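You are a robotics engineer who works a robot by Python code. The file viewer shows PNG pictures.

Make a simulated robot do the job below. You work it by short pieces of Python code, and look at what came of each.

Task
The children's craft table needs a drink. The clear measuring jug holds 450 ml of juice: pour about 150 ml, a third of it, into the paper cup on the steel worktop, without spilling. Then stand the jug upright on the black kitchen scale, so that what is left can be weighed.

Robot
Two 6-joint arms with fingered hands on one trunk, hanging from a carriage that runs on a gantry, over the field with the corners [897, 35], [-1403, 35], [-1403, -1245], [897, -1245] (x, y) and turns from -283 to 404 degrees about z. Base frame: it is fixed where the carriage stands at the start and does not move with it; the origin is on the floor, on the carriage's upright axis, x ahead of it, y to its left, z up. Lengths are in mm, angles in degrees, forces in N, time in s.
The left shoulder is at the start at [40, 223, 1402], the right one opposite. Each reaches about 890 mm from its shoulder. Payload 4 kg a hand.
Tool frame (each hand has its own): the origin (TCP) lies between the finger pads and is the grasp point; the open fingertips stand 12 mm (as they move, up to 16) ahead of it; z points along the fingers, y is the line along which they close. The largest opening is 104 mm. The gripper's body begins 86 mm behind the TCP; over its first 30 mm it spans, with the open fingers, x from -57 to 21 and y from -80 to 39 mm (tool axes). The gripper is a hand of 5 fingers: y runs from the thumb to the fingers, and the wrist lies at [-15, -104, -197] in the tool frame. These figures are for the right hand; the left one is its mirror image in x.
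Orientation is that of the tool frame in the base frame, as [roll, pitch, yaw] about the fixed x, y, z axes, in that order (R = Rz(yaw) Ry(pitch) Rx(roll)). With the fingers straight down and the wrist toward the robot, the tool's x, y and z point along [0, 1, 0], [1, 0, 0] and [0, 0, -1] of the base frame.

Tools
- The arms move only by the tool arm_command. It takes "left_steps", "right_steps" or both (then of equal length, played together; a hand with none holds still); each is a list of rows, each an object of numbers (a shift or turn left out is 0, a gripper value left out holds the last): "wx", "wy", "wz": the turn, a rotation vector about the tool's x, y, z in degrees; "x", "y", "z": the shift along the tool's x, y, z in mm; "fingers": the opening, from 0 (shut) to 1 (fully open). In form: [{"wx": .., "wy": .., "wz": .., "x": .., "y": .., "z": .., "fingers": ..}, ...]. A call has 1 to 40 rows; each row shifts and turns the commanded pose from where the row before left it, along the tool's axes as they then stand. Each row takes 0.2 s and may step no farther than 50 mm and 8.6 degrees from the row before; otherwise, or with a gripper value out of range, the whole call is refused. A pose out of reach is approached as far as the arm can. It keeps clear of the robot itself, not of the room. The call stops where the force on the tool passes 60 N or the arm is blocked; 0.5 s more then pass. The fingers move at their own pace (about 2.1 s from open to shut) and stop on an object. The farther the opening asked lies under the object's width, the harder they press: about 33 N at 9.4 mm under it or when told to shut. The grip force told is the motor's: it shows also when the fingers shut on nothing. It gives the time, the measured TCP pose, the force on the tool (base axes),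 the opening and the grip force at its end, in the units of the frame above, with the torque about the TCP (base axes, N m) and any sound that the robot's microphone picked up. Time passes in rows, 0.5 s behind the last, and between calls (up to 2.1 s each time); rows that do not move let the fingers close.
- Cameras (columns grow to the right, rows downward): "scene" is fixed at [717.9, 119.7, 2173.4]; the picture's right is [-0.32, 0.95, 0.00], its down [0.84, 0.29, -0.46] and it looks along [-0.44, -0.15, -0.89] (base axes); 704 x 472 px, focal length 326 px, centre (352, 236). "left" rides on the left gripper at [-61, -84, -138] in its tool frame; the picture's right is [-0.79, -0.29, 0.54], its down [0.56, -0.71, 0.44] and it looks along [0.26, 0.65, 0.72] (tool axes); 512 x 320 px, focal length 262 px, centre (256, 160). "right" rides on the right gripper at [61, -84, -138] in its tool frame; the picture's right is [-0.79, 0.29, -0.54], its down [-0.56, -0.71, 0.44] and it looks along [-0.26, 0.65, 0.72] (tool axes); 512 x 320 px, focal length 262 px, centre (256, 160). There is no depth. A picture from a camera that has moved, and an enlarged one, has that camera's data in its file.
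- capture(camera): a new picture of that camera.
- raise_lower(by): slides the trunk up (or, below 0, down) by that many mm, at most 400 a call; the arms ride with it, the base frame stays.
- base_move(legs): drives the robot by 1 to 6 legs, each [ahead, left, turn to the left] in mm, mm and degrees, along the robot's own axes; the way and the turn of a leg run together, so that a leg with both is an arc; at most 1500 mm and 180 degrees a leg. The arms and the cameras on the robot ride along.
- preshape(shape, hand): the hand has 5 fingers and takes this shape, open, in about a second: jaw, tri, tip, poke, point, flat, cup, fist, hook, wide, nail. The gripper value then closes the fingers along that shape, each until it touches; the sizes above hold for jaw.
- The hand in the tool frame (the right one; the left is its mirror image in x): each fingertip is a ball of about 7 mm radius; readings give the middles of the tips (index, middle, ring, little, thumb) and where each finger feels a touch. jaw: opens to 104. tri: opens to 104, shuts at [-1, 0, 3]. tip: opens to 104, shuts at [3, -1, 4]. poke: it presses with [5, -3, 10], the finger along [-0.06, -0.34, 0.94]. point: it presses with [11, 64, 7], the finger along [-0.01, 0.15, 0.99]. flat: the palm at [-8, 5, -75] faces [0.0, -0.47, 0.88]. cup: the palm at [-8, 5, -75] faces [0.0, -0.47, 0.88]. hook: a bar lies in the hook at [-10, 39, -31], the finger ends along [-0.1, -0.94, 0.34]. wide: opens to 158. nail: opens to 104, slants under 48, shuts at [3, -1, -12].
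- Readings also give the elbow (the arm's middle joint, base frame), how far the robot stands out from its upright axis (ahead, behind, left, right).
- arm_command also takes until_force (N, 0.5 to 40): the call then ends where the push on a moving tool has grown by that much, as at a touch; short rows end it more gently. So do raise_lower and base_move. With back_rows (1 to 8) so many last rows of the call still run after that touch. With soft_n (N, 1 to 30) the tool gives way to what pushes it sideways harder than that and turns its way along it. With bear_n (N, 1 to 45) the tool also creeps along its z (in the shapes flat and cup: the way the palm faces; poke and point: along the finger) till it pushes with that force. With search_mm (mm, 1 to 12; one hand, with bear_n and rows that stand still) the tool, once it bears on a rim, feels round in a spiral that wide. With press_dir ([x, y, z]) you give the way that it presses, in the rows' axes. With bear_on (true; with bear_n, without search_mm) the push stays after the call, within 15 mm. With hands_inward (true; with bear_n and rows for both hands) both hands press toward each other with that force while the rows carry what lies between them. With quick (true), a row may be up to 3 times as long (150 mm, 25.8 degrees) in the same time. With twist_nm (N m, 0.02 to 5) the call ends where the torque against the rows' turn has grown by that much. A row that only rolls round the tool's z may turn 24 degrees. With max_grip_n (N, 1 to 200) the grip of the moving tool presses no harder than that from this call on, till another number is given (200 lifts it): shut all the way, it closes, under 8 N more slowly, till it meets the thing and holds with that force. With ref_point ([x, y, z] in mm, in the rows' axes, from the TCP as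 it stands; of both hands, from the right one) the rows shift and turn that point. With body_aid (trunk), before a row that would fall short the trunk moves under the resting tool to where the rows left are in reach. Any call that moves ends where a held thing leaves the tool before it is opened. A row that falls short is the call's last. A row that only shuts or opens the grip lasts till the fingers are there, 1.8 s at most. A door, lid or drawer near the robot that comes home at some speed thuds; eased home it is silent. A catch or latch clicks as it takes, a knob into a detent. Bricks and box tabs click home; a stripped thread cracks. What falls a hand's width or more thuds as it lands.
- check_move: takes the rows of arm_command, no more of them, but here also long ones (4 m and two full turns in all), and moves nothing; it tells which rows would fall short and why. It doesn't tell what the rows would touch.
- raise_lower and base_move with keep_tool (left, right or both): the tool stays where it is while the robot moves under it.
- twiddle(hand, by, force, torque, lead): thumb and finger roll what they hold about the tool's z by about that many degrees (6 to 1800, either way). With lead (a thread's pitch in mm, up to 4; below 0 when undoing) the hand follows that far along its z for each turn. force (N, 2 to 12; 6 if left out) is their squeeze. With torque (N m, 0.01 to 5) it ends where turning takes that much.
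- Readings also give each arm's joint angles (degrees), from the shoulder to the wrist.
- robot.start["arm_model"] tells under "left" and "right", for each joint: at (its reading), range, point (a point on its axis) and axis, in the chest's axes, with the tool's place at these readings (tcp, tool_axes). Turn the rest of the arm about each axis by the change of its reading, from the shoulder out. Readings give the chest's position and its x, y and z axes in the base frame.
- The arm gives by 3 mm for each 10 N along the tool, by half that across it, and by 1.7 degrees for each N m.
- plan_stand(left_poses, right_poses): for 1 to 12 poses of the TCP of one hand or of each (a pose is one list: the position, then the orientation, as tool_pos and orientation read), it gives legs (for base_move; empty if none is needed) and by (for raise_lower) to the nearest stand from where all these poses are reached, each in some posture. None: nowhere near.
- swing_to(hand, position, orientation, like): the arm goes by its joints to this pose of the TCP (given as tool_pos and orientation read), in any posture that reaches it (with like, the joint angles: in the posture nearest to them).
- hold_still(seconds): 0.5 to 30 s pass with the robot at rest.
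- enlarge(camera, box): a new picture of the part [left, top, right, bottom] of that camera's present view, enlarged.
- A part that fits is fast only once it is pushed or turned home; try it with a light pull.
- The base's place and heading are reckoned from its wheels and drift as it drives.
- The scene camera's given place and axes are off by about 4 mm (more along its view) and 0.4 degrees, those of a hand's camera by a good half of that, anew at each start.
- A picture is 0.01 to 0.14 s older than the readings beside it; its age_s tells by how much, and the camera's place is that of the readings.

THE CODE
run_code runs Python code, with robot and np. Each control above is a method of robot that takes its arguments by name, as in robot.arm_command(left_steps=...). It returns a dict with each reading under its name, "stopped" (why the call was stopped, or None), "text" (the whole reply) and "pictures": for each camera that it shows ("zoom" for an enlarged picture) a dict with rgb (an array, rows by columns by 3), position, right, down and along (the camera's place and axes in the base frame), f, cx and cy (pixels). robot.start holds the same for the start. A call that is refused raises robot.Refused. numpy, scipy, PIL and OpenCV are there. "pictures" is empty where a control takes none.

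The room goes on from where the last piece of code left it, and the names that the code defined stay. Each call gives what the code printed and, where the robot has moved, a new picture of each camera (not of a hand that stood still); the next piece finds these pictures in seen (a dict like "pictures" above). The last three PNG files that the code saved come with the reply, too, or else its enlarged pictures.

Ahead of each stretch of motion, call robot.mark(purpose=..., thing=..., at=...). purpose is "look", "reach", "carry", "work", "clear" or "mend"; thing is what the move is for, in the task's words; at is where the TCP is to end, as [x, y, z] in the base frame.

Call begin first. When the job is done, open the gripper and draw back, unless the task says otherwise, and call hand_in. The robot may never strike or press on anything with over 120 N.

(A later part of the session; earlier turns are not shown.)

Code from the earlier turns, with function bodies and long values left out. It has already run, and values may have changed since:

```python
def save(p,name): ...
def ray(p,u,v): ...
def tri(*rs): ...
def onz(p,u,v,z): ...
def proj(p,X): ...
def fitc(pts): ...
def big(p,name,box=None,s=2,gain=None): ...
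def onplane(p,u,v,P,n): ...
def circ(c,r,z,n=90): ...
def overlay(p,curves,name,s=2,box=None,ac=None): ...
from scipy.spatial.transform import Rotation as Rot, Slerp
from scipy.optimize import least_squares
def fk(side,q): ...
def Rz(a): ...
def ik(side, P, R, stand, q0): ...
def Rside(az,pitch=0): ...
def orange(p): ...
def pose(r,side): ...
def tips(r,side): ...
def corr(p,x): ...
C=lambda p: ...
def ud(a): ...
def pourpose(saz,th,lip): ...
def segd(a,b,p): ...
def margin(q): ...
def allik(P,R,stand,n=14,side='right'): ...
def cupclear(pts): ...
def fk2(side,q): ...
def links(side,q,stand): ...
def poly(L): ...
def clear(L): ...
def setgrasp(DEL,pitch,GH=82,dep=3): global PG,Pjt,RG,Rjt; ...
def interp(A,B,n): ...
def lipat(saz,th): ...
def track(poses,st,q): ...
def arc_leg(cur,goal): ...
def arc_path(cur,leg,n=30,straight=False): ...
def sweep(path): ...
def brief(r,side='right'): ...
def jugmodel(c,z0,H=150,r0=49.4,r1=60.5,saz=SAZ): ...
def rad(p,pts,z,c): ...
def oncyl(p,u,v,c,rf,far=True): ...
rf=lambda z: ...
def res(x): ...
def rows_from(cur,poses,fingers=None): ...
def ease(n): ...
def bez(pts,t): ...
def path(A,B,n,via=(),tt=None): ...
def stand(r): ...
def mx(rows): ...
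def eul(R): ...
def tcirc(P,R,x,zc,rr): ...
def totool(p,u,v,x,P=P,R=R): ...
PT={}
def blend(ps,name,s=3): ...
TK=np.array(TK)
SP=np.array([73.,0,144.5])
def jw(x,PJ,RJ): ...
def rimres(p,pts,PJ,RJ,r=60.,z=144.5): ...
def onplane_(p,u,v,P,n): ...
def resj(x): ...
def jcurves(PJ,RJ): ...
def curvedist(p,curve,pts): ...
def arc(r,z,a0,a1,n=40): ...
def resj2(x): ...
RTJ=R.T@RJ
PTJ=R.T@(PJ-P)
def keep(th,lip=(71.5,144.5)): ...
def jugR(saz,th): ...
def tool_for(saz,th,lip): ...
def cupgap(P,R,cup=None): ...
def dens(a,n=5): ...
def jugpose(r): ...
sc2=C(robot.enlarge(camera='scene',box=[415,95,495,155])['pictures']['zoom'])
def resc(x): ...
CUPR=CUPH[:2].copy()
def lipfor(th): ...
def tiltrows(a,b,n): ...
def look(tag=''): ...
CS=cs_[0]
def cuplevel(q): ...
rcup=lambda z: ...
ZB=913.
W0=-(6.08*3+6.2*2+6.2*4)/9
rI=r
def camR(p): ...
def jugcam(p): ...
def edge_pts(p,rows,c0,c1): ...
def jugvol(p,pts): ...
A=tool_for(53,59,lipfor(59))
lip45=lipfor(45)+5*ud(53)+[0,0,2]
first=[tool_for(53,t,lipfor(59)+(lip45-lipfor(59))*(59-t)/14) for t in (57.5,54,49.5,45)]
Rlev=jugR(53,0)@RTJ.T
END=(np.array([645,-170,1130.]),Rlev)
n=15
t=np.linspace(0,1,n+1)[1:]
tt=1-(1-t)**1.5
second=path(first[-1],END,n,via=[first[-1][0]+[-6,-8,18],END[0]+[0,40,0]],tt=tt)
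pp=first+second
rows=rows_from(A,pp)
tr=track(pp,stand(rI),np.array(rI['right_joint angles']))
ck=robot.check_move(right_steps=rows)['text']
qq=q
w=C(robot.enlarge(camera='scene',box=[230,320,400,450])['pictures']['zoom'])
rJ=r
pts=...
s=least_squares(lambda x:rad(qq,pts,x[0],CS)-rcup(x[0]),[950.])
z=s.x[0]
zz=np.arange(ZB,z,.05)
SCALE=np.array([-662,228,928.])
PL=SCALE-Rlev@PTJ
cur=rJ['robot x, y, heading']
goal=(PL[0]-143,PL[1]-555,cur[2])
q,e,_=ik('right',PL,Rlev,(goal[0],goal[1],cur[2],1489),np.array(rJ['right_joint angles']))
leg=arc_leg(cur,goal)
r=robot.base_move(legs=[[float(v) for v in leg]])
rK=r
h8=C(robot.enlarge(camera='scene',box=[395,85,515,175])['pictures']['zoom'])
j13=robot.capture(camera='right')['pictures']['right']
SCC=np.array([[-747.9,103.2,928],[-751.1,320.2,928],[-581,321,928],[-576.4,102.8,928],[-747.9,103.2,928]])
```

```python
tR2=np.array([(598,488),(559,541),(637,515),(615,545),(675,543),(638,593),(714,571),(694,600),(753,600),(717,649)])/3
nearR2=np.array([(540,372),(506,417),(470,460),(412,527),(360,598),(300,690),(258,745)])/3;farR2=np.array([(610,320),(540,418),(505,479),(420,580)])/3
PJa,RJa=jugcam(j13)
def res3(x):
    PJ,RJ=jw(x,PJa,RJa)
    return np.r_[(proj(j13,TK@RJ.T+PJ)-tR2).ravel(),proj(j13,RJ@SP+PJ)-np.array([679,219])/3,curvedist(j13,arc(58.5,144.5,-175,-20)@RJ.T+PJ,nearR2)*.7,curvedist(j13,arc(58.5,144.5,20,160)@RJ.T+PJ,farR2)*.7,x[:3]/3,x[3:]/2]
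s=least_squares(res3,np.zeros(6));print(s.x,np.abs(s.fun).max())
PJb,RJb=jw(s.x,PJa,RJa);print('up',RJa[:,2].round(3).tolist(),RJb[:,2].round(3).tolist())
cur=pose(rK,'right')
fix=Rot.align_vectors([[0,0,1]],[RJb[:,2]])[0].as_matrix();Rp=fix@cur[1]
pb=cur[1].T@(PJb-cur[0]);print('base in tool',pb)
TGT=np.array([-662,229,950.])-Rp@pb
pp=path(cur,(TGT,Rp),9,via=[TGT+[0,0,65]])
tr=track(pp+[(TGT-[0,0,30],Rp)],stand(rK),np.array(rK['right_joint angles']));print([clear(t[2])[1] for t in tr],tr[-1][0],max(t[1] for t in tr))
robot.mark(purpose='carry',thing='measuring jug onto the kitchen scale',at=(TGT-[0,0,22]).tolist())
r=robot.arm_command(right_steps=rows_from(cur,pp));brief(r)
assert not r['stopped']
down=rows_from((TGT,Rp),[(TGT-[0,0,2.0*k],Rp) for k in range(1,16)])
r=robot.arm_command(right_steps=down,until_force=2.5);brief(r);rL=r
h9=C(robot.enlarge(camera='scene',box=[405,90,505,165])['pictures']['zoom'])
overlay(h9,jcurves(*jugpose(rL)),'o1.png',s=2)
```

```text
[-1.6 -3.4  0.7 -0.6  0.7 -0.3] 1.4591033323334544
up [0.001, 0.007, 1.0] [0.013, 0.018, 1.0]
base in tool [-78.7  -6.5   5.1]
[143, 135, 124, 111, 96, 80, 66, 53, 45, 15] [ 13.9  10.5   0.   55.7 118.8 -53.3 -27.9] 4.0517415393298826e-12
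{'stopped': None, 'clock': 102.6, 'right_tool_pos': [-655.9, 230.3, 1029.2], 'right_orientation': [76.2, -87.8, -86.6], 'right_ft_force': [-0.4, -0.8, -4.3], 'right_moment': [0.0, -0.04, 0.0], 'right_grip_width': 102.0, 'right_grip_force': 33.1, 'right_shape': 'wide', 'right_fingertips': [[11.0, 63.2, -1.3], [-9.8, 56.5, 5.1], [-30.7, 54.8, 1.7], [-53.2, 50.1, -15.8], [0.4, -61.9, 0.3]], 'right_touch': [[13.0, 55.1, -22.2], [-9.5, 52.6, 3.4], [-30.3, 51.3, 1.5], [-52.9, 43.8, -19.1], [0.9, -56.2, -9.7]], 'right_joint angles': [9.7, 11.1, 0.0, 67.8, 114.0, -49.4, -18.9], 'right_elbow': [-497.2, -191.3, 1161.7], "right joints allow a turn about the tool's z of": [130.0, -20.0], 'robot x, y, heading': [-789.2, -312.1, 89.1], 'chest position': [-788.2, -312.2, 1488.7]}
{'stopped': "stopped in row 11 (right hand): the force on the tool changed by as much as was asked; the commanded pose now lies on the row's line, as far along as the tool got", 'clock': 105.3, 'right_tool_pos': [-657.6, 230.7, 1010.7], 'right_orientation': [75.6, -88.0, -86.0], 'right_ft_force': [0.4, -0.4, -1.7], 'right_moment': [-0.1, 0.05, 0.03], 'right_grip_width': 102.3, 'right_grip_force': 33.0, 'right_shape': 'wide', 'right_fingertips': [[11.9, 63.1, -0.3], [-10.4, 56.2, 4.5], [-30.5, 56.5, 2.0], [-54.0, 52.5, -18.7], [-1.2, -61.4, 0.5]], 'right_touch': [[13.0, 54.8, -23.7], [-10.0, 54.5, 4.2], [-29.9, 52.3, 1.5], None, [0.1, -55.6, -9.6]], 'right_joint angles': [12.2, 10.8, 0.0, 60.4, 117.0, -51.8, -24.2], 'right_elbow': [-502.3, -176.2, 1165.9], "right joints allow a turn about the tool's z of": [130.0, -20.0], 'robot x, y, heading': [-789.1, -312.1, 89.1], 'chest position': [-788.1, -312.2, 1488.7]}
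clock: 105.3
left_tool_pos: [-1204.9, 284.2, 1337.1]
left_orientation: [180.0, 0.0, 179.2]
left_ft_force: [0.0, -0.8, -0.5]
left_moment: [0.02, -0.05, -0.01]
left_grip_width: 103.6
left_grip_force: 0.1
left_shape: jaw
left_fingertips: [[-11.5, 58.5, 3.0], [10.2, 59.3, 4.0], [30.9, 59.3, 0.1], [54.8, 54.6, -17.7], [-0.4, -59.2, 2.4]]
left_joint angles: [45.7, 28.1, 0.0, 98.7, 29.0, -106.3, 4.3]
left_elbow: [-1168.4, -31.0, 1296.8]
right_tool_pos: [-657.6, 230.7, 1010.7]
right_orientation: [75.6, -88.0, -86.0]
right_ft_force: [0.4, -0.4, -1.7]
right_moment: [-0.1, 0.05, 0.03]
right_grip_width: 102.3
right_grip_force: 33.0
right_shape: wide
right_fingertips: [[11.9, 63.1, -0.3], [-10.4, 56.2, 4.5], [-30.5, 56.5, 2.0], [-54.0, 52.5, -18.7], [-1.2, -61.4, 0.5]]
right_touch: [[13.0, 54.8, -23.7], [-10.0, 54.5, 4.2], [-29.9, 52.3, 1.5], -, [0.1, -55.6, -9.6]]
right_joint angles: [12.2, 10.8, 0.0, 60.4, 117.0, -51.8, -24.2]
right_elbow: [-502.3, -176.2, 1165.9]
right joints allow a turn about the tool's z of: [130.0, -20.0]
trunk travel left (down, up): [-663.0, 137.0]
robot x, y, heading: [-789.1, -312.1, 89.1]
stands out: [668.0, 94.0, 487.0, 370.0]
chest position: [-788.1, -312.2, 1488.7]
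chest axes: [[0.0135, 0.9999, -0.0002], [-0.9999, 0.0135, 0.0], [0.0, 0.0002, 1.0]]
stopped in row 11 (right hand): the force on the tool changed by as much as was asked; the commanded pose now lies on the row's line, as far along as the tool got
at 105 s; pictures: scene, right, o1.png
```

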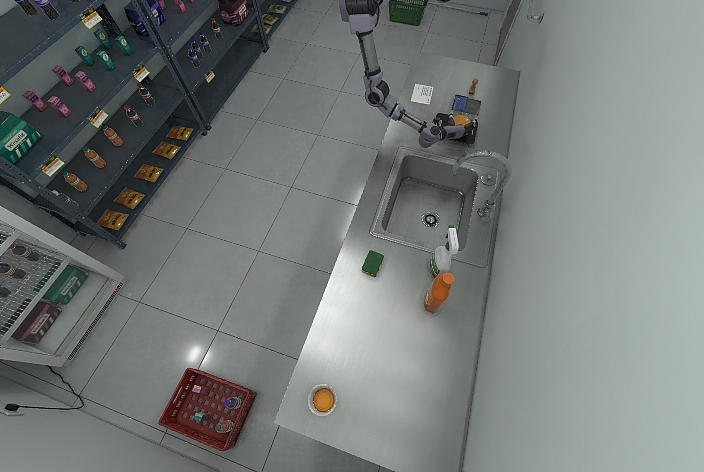

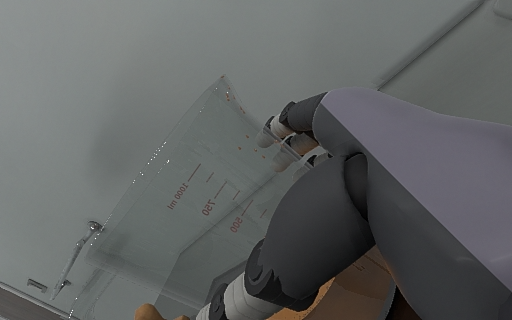

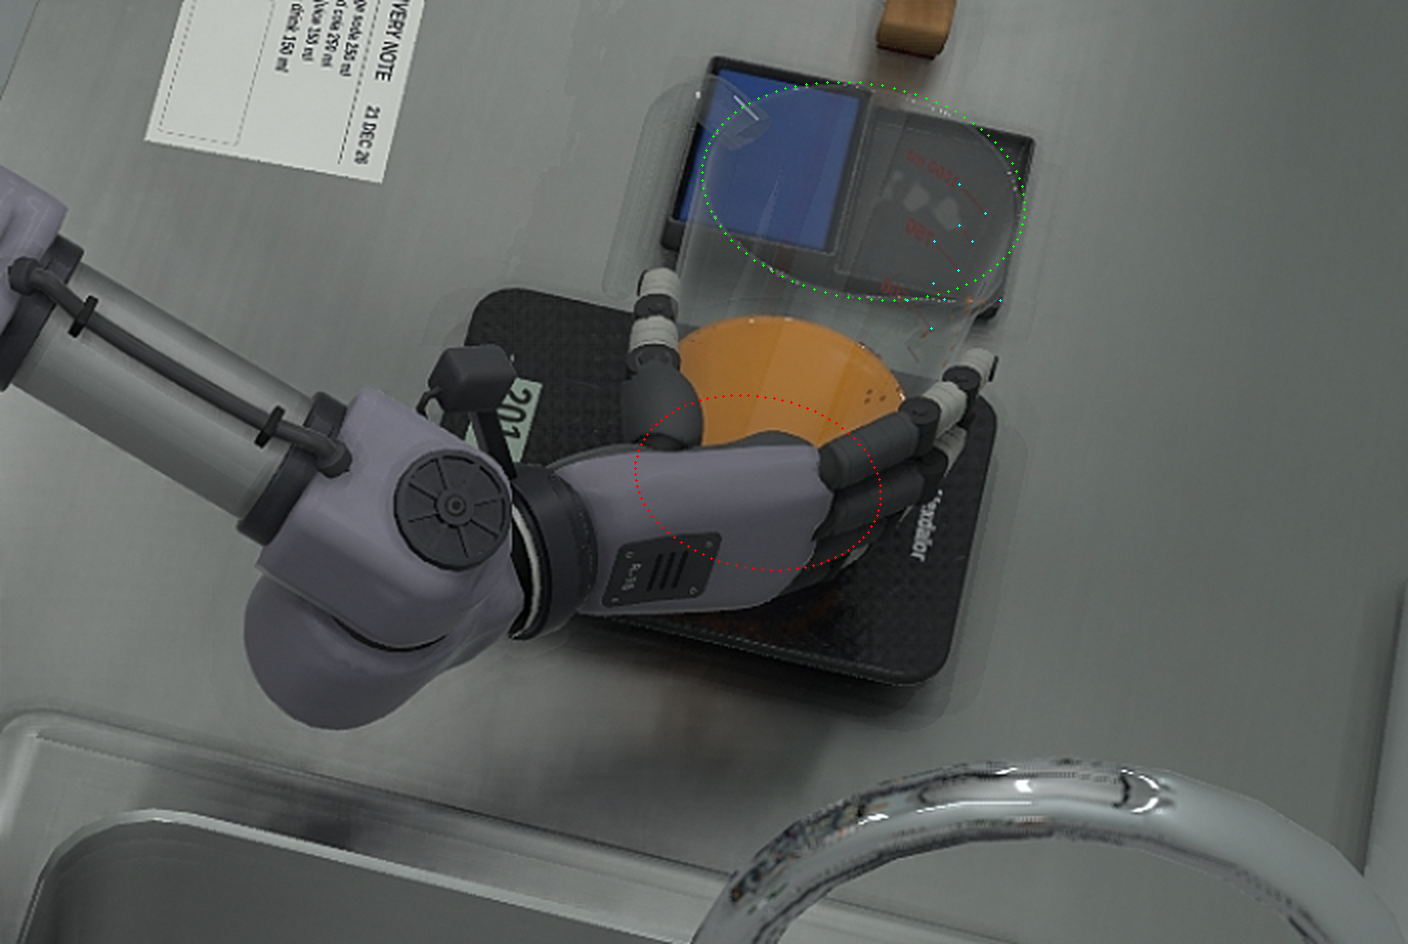

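```python
cur=pose(rL,'right')
Rn=Rot.from_rotvec(np.radians([-0.6,0.35,0])).as_matrix()@cur[1]
pp=path(cur,(cur[0]+[0.4,0.7,-1.3],Rn),2)
r=robot.arm_command(right_steps=rows_from(cur,pp)+[{'x':0.0}]*3);brief(r)
fz=r.get('right_mean force',r['right_ft_force'])[2]
assert fz>-2.2
robot.mark(purpose='clear',thing='measuring jug',at=[-525,190,1100])
r=robot.arm_command(right_steps=[{'fingers':1.0}]);brief(r);rM=r
h9=C(robot.enlarge(camera='scene',box=[405,90,505,165])['pictures']['zoom'])
overlay(h9,[],'o1.png',s=2)
```

```text
{'stopped': None, 'clock': 106.8, 'right_tool_pos': [-656.0, 231.0, 1009.7], 'right_orientation': [74.1, -88.7, -84.2], 'right_ft_force': [-0.4, 0.9, -1.8], 'right_mean force': [-0.17, -0.39, -2.76], 'right_moment': [0.0, 0.06, 0.02], 'right_grip_width': 103.0, 'right_grip_force': 33.0, 'right_shape': 'wide', 'right_fingertips': [[11.7, 64.5, -1.1], [-10.1, 58.4, 5.0], [-31.4, 57.6, 1.7], [-54.1, 52.6, -17.1], [-1.2, -61.4, 0.5]], 'right_touch': [[13.1, 55.4, -23.3], [-9.6, 53.8, 4.2], [-31.0, 51.9, 0.5], [-52.9, 45.9, -19.1], [-0.4, -55.4, -9.5]], 'right_joint angles': [12.3, 10.8, 0.0, 60.6, 116.2, -51.5, -23.2], 'right_elbow': [-497.3, -177.9, 1163.8], "right joints allow a turn about the tool's z of": [130.0, -20.0], 'robot x, y, heading': [-789.1, -312.1, 89.1], 'chest position': [-788.2, -312.1, 1488.7]}
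Traceback (most recent call last):
  File "code52", line 7, in <module>
    assert fz>-2.2
           ^^^^^^^
AssertionError
at 107 s; pictures: scene
```

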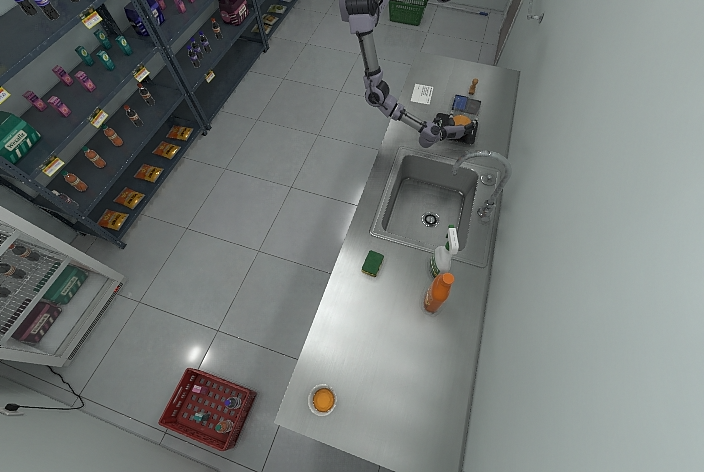

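```python
cur=pose(r,'right')
robot.mark(purpose='carry',thing='measuring jug onto the kitchen scale',at=(cur[0]-[0,0,1.5]).tolist())
r=robot.arm_command(right_steps=rows_from(cur,path(cur,(cur[0]-[0,0,1.5],cur[1]),2))+[{'x':0.0}]*3);brief(r)
fz=r.get('right_mean force',r['right_ft_force'])[2]
if fz>-2.0:
    robot.mark(purpose='clear',thing='measuring jug',at=[-525,190,1100])
    r=robot.arm_command(right_steps=[{'fingers':1.0}]);brief(r)
rM=r
h9=C(robot.enlarge(camera='scene',box=[405,90,505,165])['pictures']['zoom'])
overlay(h9,[],'o1.png',s=2)
```

```text
{'stopped': None, 'clock': 108.3, 'right_tool_pos': [-656.0, 230.4, 1008.9], 'right_orientation': [75.2, -88.6, -85.4], 'right_ft_force': [0.6, 0.2, -0.3], 'right_mean force': [1.01, -0.34, -0.26], 'right_moment': [0.07, 0.06, 0.02], 'right_grip_width': 103.4, 'right_grip_force': 32.6, 'right_shape': 'wide', 'right_fingertips': [[11.7, 64.5, -1.1], [-10.1, 58.4, 5.0], [-31.4, 57.6, 1.7], [-54.9, 54.5, -19.0], [-0.3, -61.9, 1.5]], 'right_touch': [[13.2, 56.3, -23.5], [-10.2, 54.1, 4.3], [-30.2, 52.1, 0.3], None, [1.0, -54.6, -9.8]], 'right_joint angles': [12.4, 10.8, 0.0, 60.0, 116.6, -51.8, -23.8], 'right_elbow': [-498.0, -178.2, 1166.4], "right joints allow a turn about the tool's z of": [130.0, -20.0], 'robot x, y, heading': [-789.1, -312.1, 89.1], 'chest position': [-788.1, -312.0, 1488.7]}
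{'stopped': None, 'clock': 111.3, 'right_tool_pos': [-656.0, 230.0, 1009.1], 'right_orientation': [75.2, -88.6, -85.4], 'right_ft_force': [-0.4, -0.8, -0.8], 'right_mean force': [0.1, 0.12, -0.78], 'right_moment': [-0.01, -0.04, 0.0], 'right_grip_width': 157.4, 'right_grip_force': 0.0, 'right_shape': 'wide', 'right_fingertips': [[13.8, 84.9, -16.4], [-9.6, 85.4, -16.4], [-34.0, 85.6, -19.4], [-59.9, 76.7, -38.4], [1.2, -84.7, -15.0]], 'right_joint angles': [12.3, 10.8, 0.0, 60.3, 116.6, -51.7, -23.7], 'right_elbow': [-498.7, -175.0, 1165.2], "right joints allow a turn about the tool's z of": [130.0, -20.0], 'robot x, y, heading': [-789.2, -312.1, 89.1], 'chest position': [-788.2, -312.0, 1488.7]}
at 111 s; pictures: scene, right, o1.png
```

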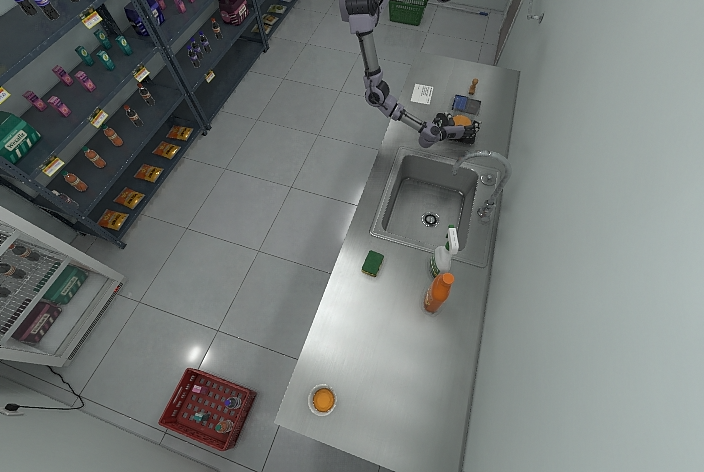

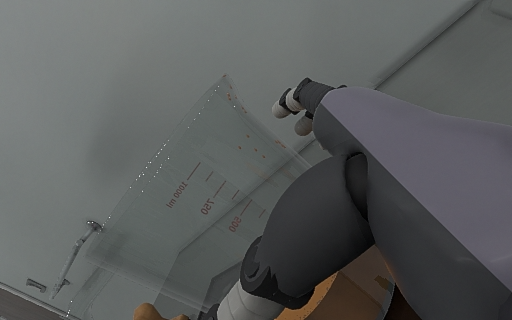

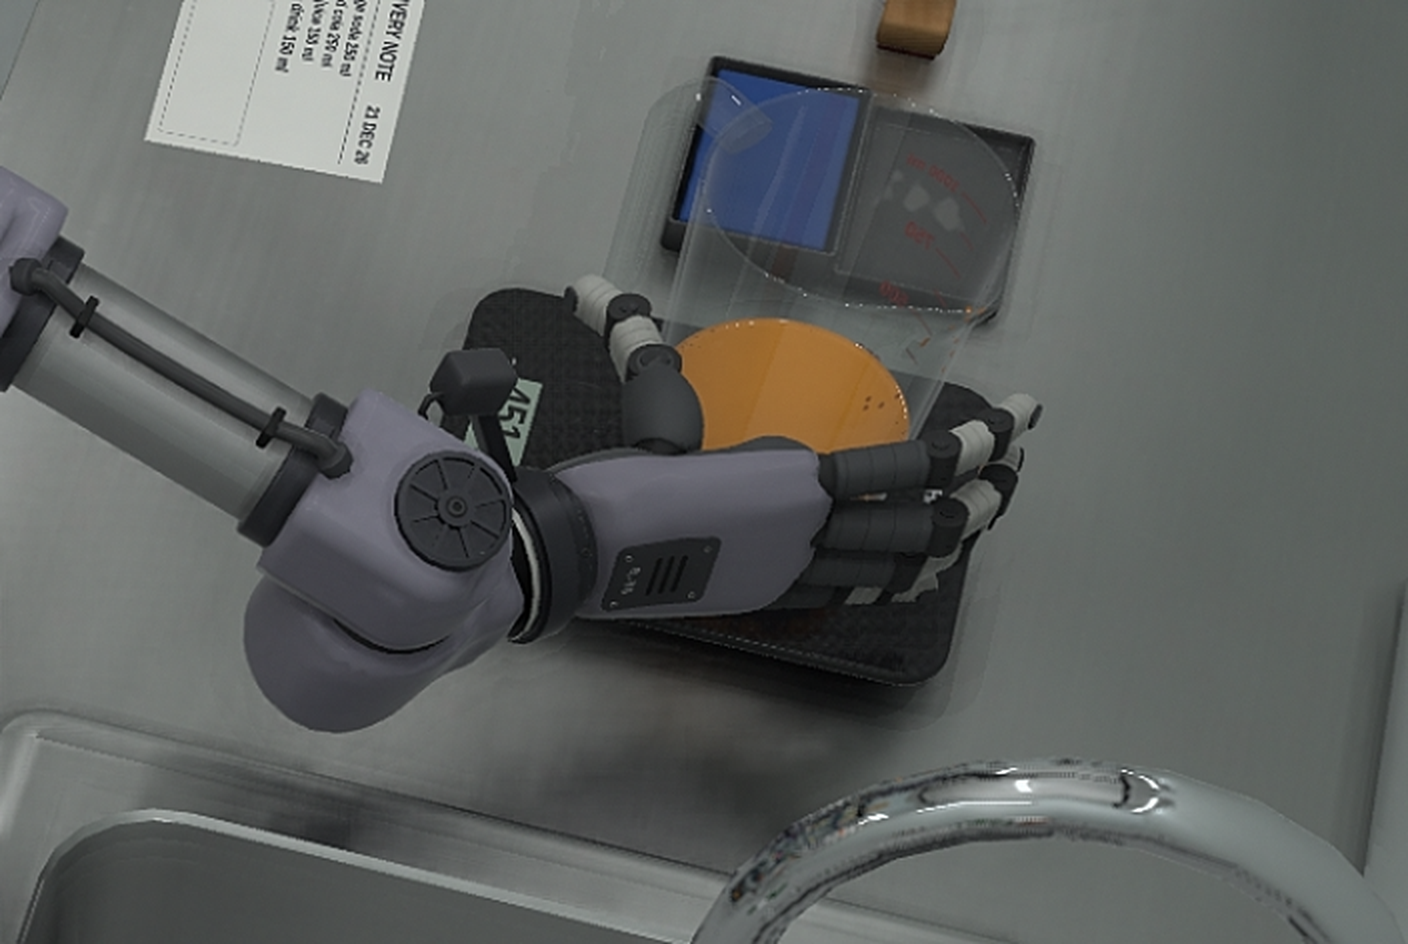

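```python
cur=pose(rM,'right');zt=cur[1][:,2].copy();zt[2]=0;zt/=np.linalg.norm(zt)
ENDP=np.array([-525,90,1110.])
pp=path(cur,(ENDP,cur[1]),12,via=[cur[0]-110*zt+[0,-4,18],cur[0]-140*zt+[0,-30,70]])
PJ,RJ=jugpose(rM);HP=np.vstack([np.c_[np.zeros(len(v)),v[:,1:]] for v in PT.values()])
print([round((np.linalg.norm((HP@R.T+P)[:,:2]-PJ[:2],axis=1)).min()-57) for P,R in pp])
tr=track(pp,stand(rM),np.array(rM['right_joint angles']));print([clear(t[2])[1] for t in tr],tr[-1][0],tr[-1][2],max(t[1] for t in tr))
rows=rows_from(cur,pp);ck=robot.check_move(right_steps=rows)['text'];print(ck,mx(rows))
assert 'fall short' not in ck
robot.mark(purpose='clear',thing='measuring jug',at=ENDP.tolist())
r=robot.arm_command(right_steps=rows);brief(r);rN=r
h10=C(robot.enlarge(camera='scene',box=[405,85,505,160])['pictures']['zoom']);overlay(h10,[],'o1.png',s=2)
w=C(robot.enlarge(camera='scene',box=[260,230,480,440])['pictures']['zoom']);overlay(w,[],'o2.png',s=2)
```

```text
[13, 26, 45, 64, 78, 90, 99, 105, 111, 115, 119, 122]
[30, 34, 41, 50, 61, 73, 86, 98, 109, 118, 124, 128] [-18.3  43.1   0.   97.3 148.9 -40.8 -22.2] [[-564.6 -275.5 1488.7]
 [-330.4 -329.4 1240.6]
 [-316.9 -236.9 1196.5]
 [-331.9  -32.6 1149.5]
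 [-349.4  -47.3 1091.3]
 [-386.8   -6.9 1092.4]] 2.295370472495723e-11
every row is in reach
right fingertips at the last pose, as now bent (base frame): [[-494.0, 170.0, 1123.0], [-495.0, 172.0, 1099.0], [-491.0, 172.0, 1075.0], [-475.0, 160.0, 1049.0], [-527.0, 4.0, 1106.0]] (np.float64(24.515867118771844), np.float64(9.66729496423888e-15))
{'stopped': None, 'clock': 114.1, 'right_tool_pos': [-526.8, 88.1, 1107.4], 'right_orientation': [75.2, -88.6, -85.5], 'right_ft_force': [-0.4, -0.8, -0.3], 'right_moment': [0.0, 0.03, -0.05], 'right_grip_width': 157.4, 'right_grip_force': 0.0, 'right_shape': 'wide', 'right_fingertips': [[13.8, 84.9, -16.4], [-9.6, 85.4, -16.4], [-34.0, 85.6, -19.4], [-59.9, 76.7, -38.4], [1.2, -84.7, -15.0]], 'right_joint angles': [-18.2, 42.5, 0.0, 96.8, 148.6, -41.0, -22.5], 'right_elbow': [-332.6, -329.0, 1240.3], "right joints allow a turn about the tool's z of": [140.0, -90.0], 'robot x, y, heading': [-789.1, -312.1, 89.1], 'chest position': [-788.1, -312.0, 1488.7]}
at 114 s; pictures: scene, right, o1.png, o2.png
```

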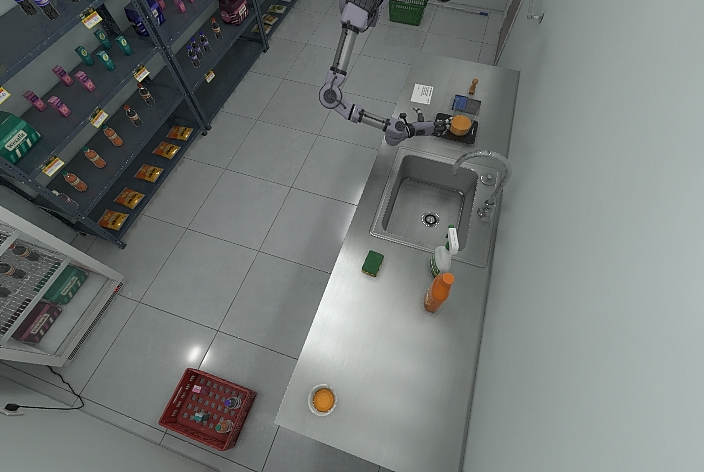

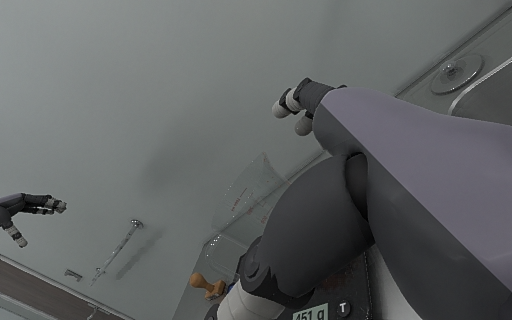

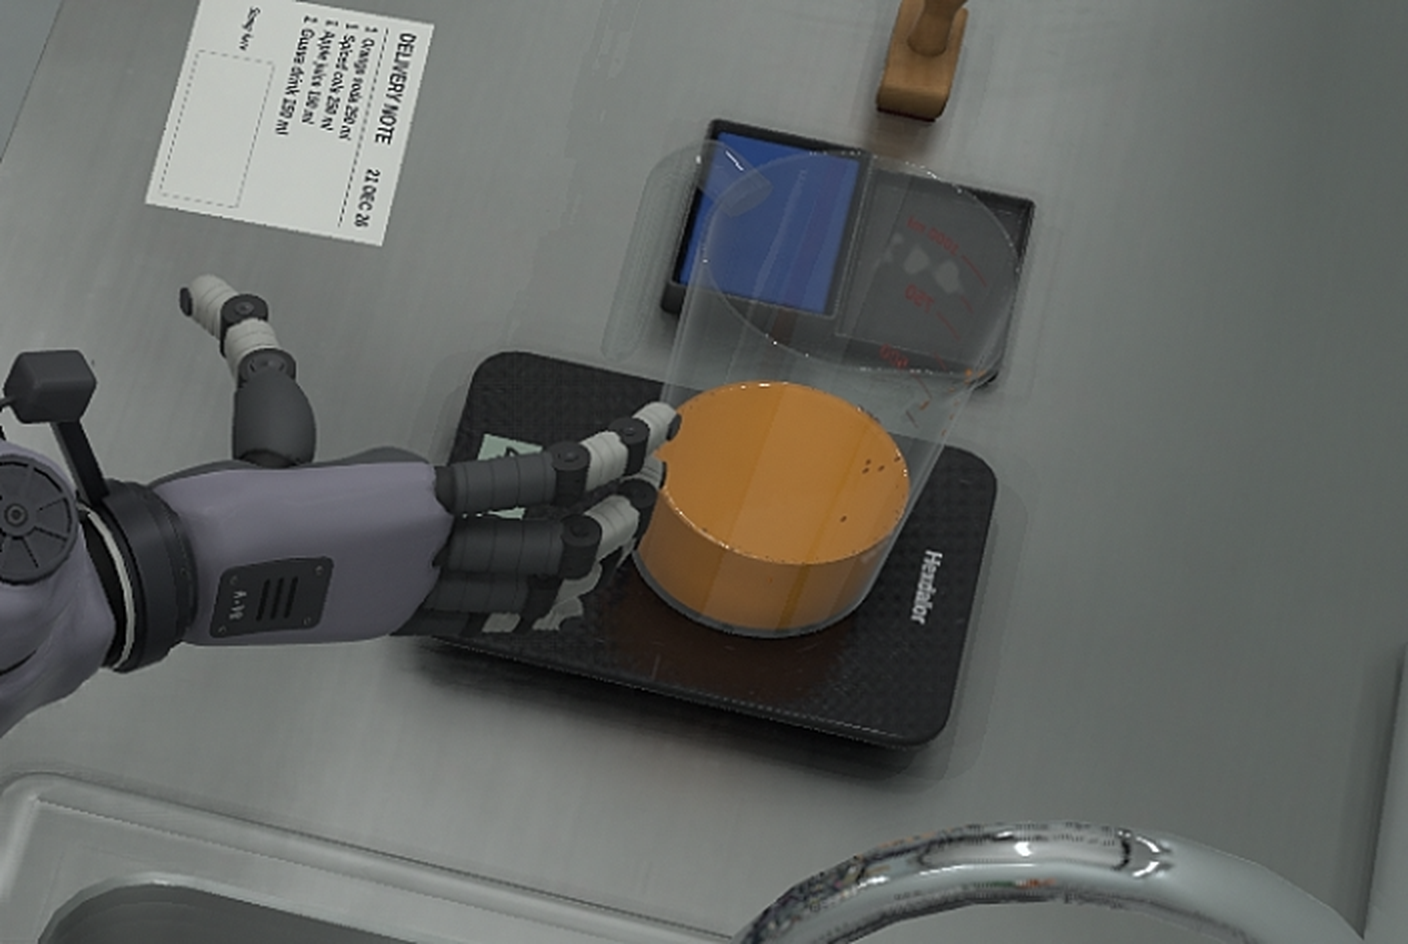

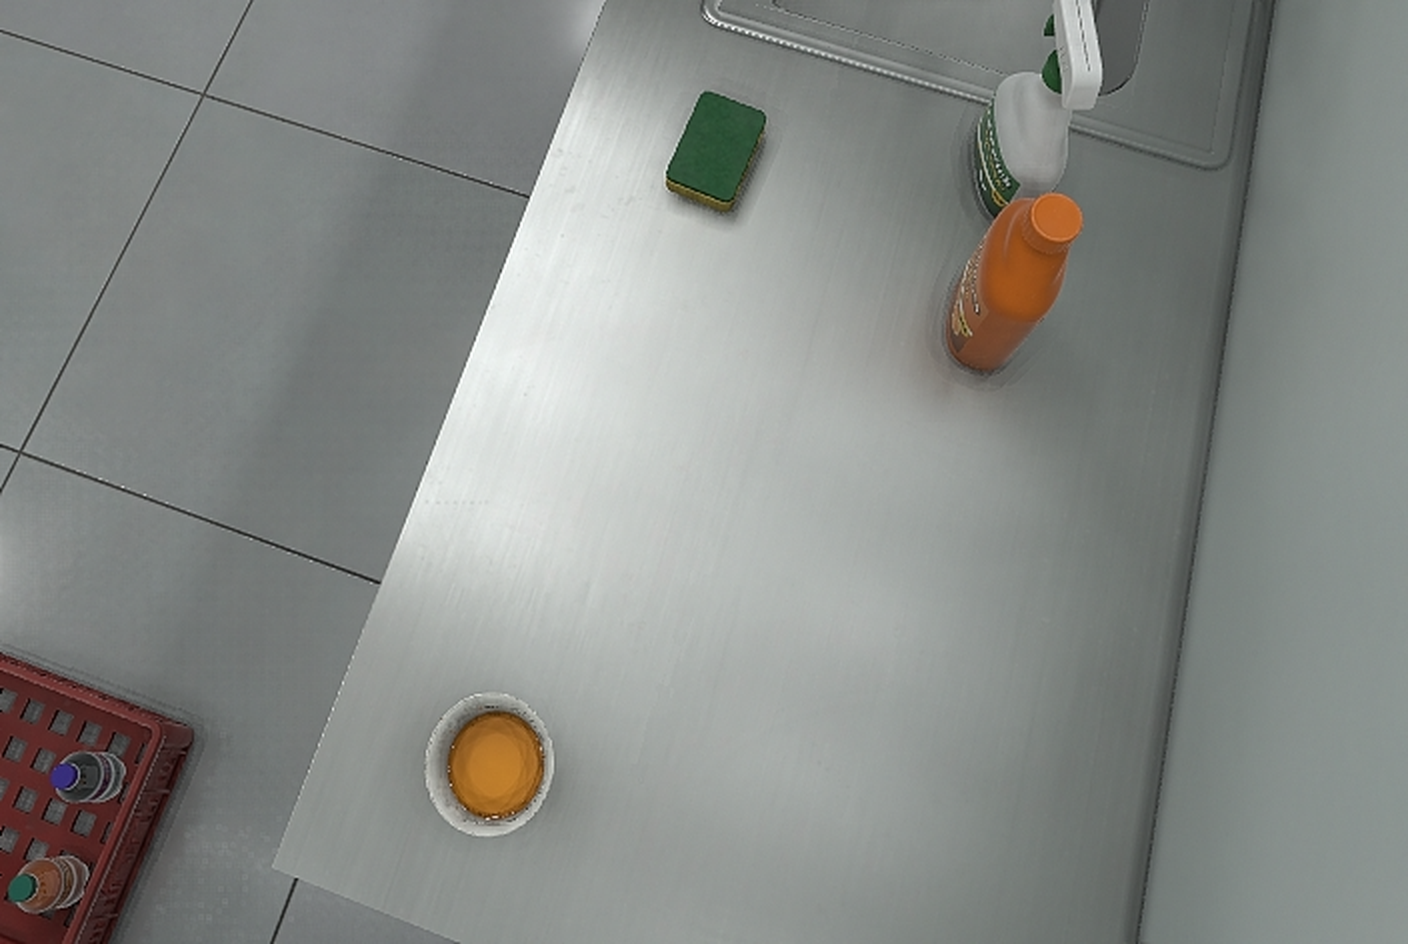

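```python
f1=C(robot.enlarge(camera='scene',box=[432,92,492,142])['pictures']['zoom'])
PJ,RJ=jugpose(rM)
overlay(f1,[],'o1.png',s=2,ac=.1)
top=np.array([(680,408),(720,388),(765,381),(830,394),(880,427),(909,482),(895,528),(855,556),(800,563),(740,553),(690,523),(665,485)])/2
bot=np.array([(637,570),(665,605),(715,630),(770,638),(820,629),(860,607)])/2
rimf=np.array([(702,262),(720,200),(775,160),(835,150),(900,162),(965,195),(1005,240),(725,310),(780,348),(845,369)])/2
def rs(x):
    c=x[:2];z0=x[2];h=x[3]
    return np.r_[rad(h10,top,z0+h,c)-(52.1+.07*(h-67)),rad(h10,bot,z0,c)-x[4],rad(h10,rimf,z0+144.5,c)-59.3,(z0-930)/3,(x[4]-49)/1]
s=least_squares(rs,[-662,229,930,42,49],loss='soft_l1');print(s.x,s.fun)
h=s.x[3];zz=np.arange(3,h,.02);print('left ml',(np.pi*(52.1+.07*(zz-67))**2).sum()*.02/1000)
```

```text
[-661.4  230.1  930.    41.7   49.4] [-0.2 -0.4  0.2  0.1 -0.5  0.1  0.8  1.2 -0.1  0.  -0.9 -2.2  0.3  0.7 -0.2 -0.6 -0.7  1.1  0.3 -0.8  1.2  1.9  0.2 -1.  -1.4  1.3 -0.  -0.1 -0.   0.4]
left ml 291.8341273142727
at 114 s; pictures: o1.png
```

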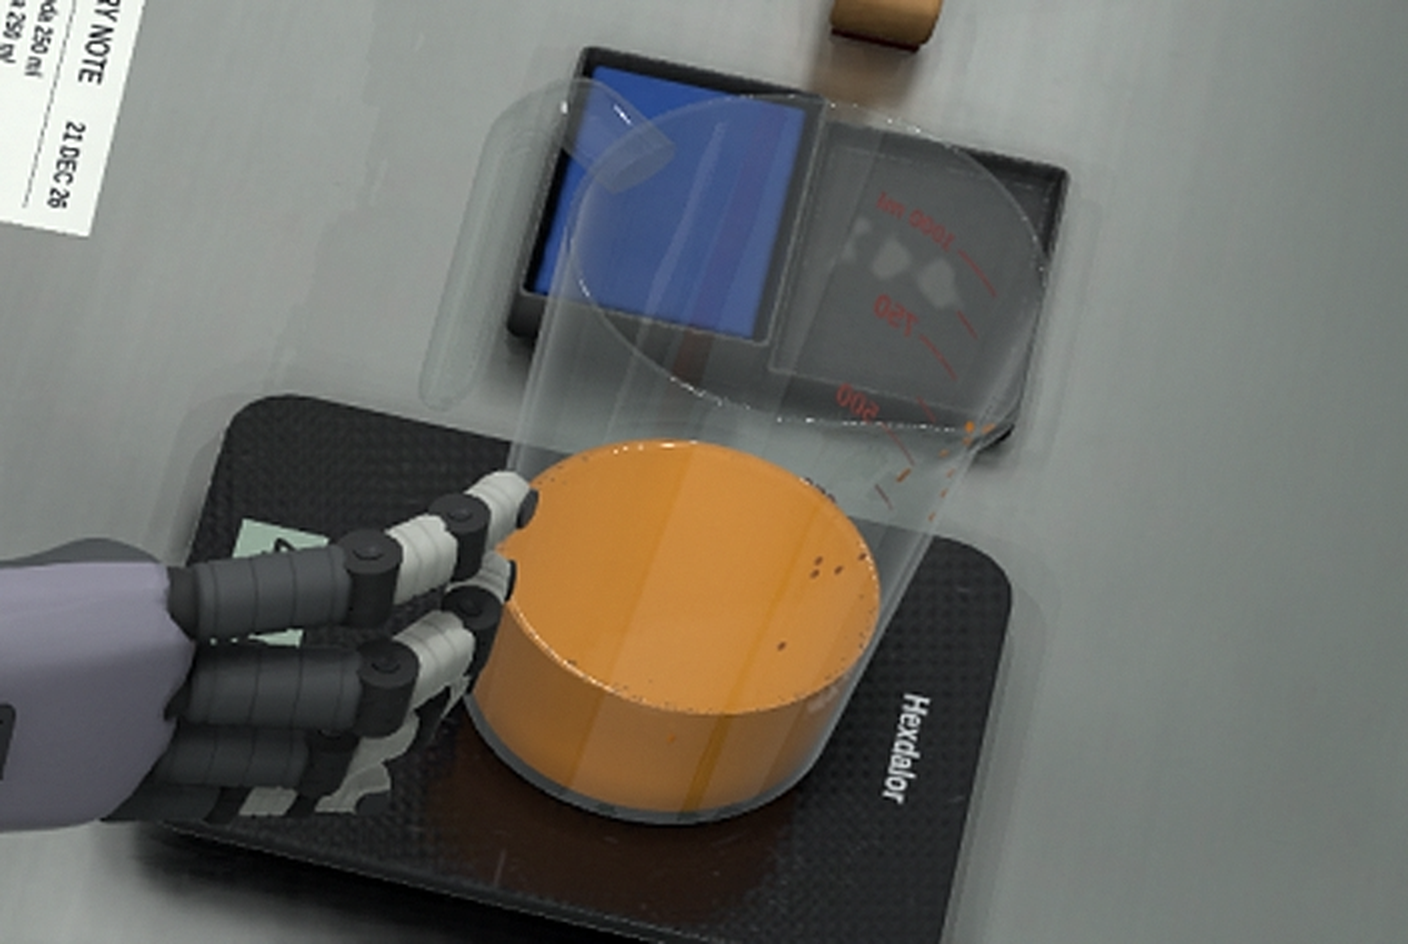

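Request:
hand_in()

```text
Handed in.
```

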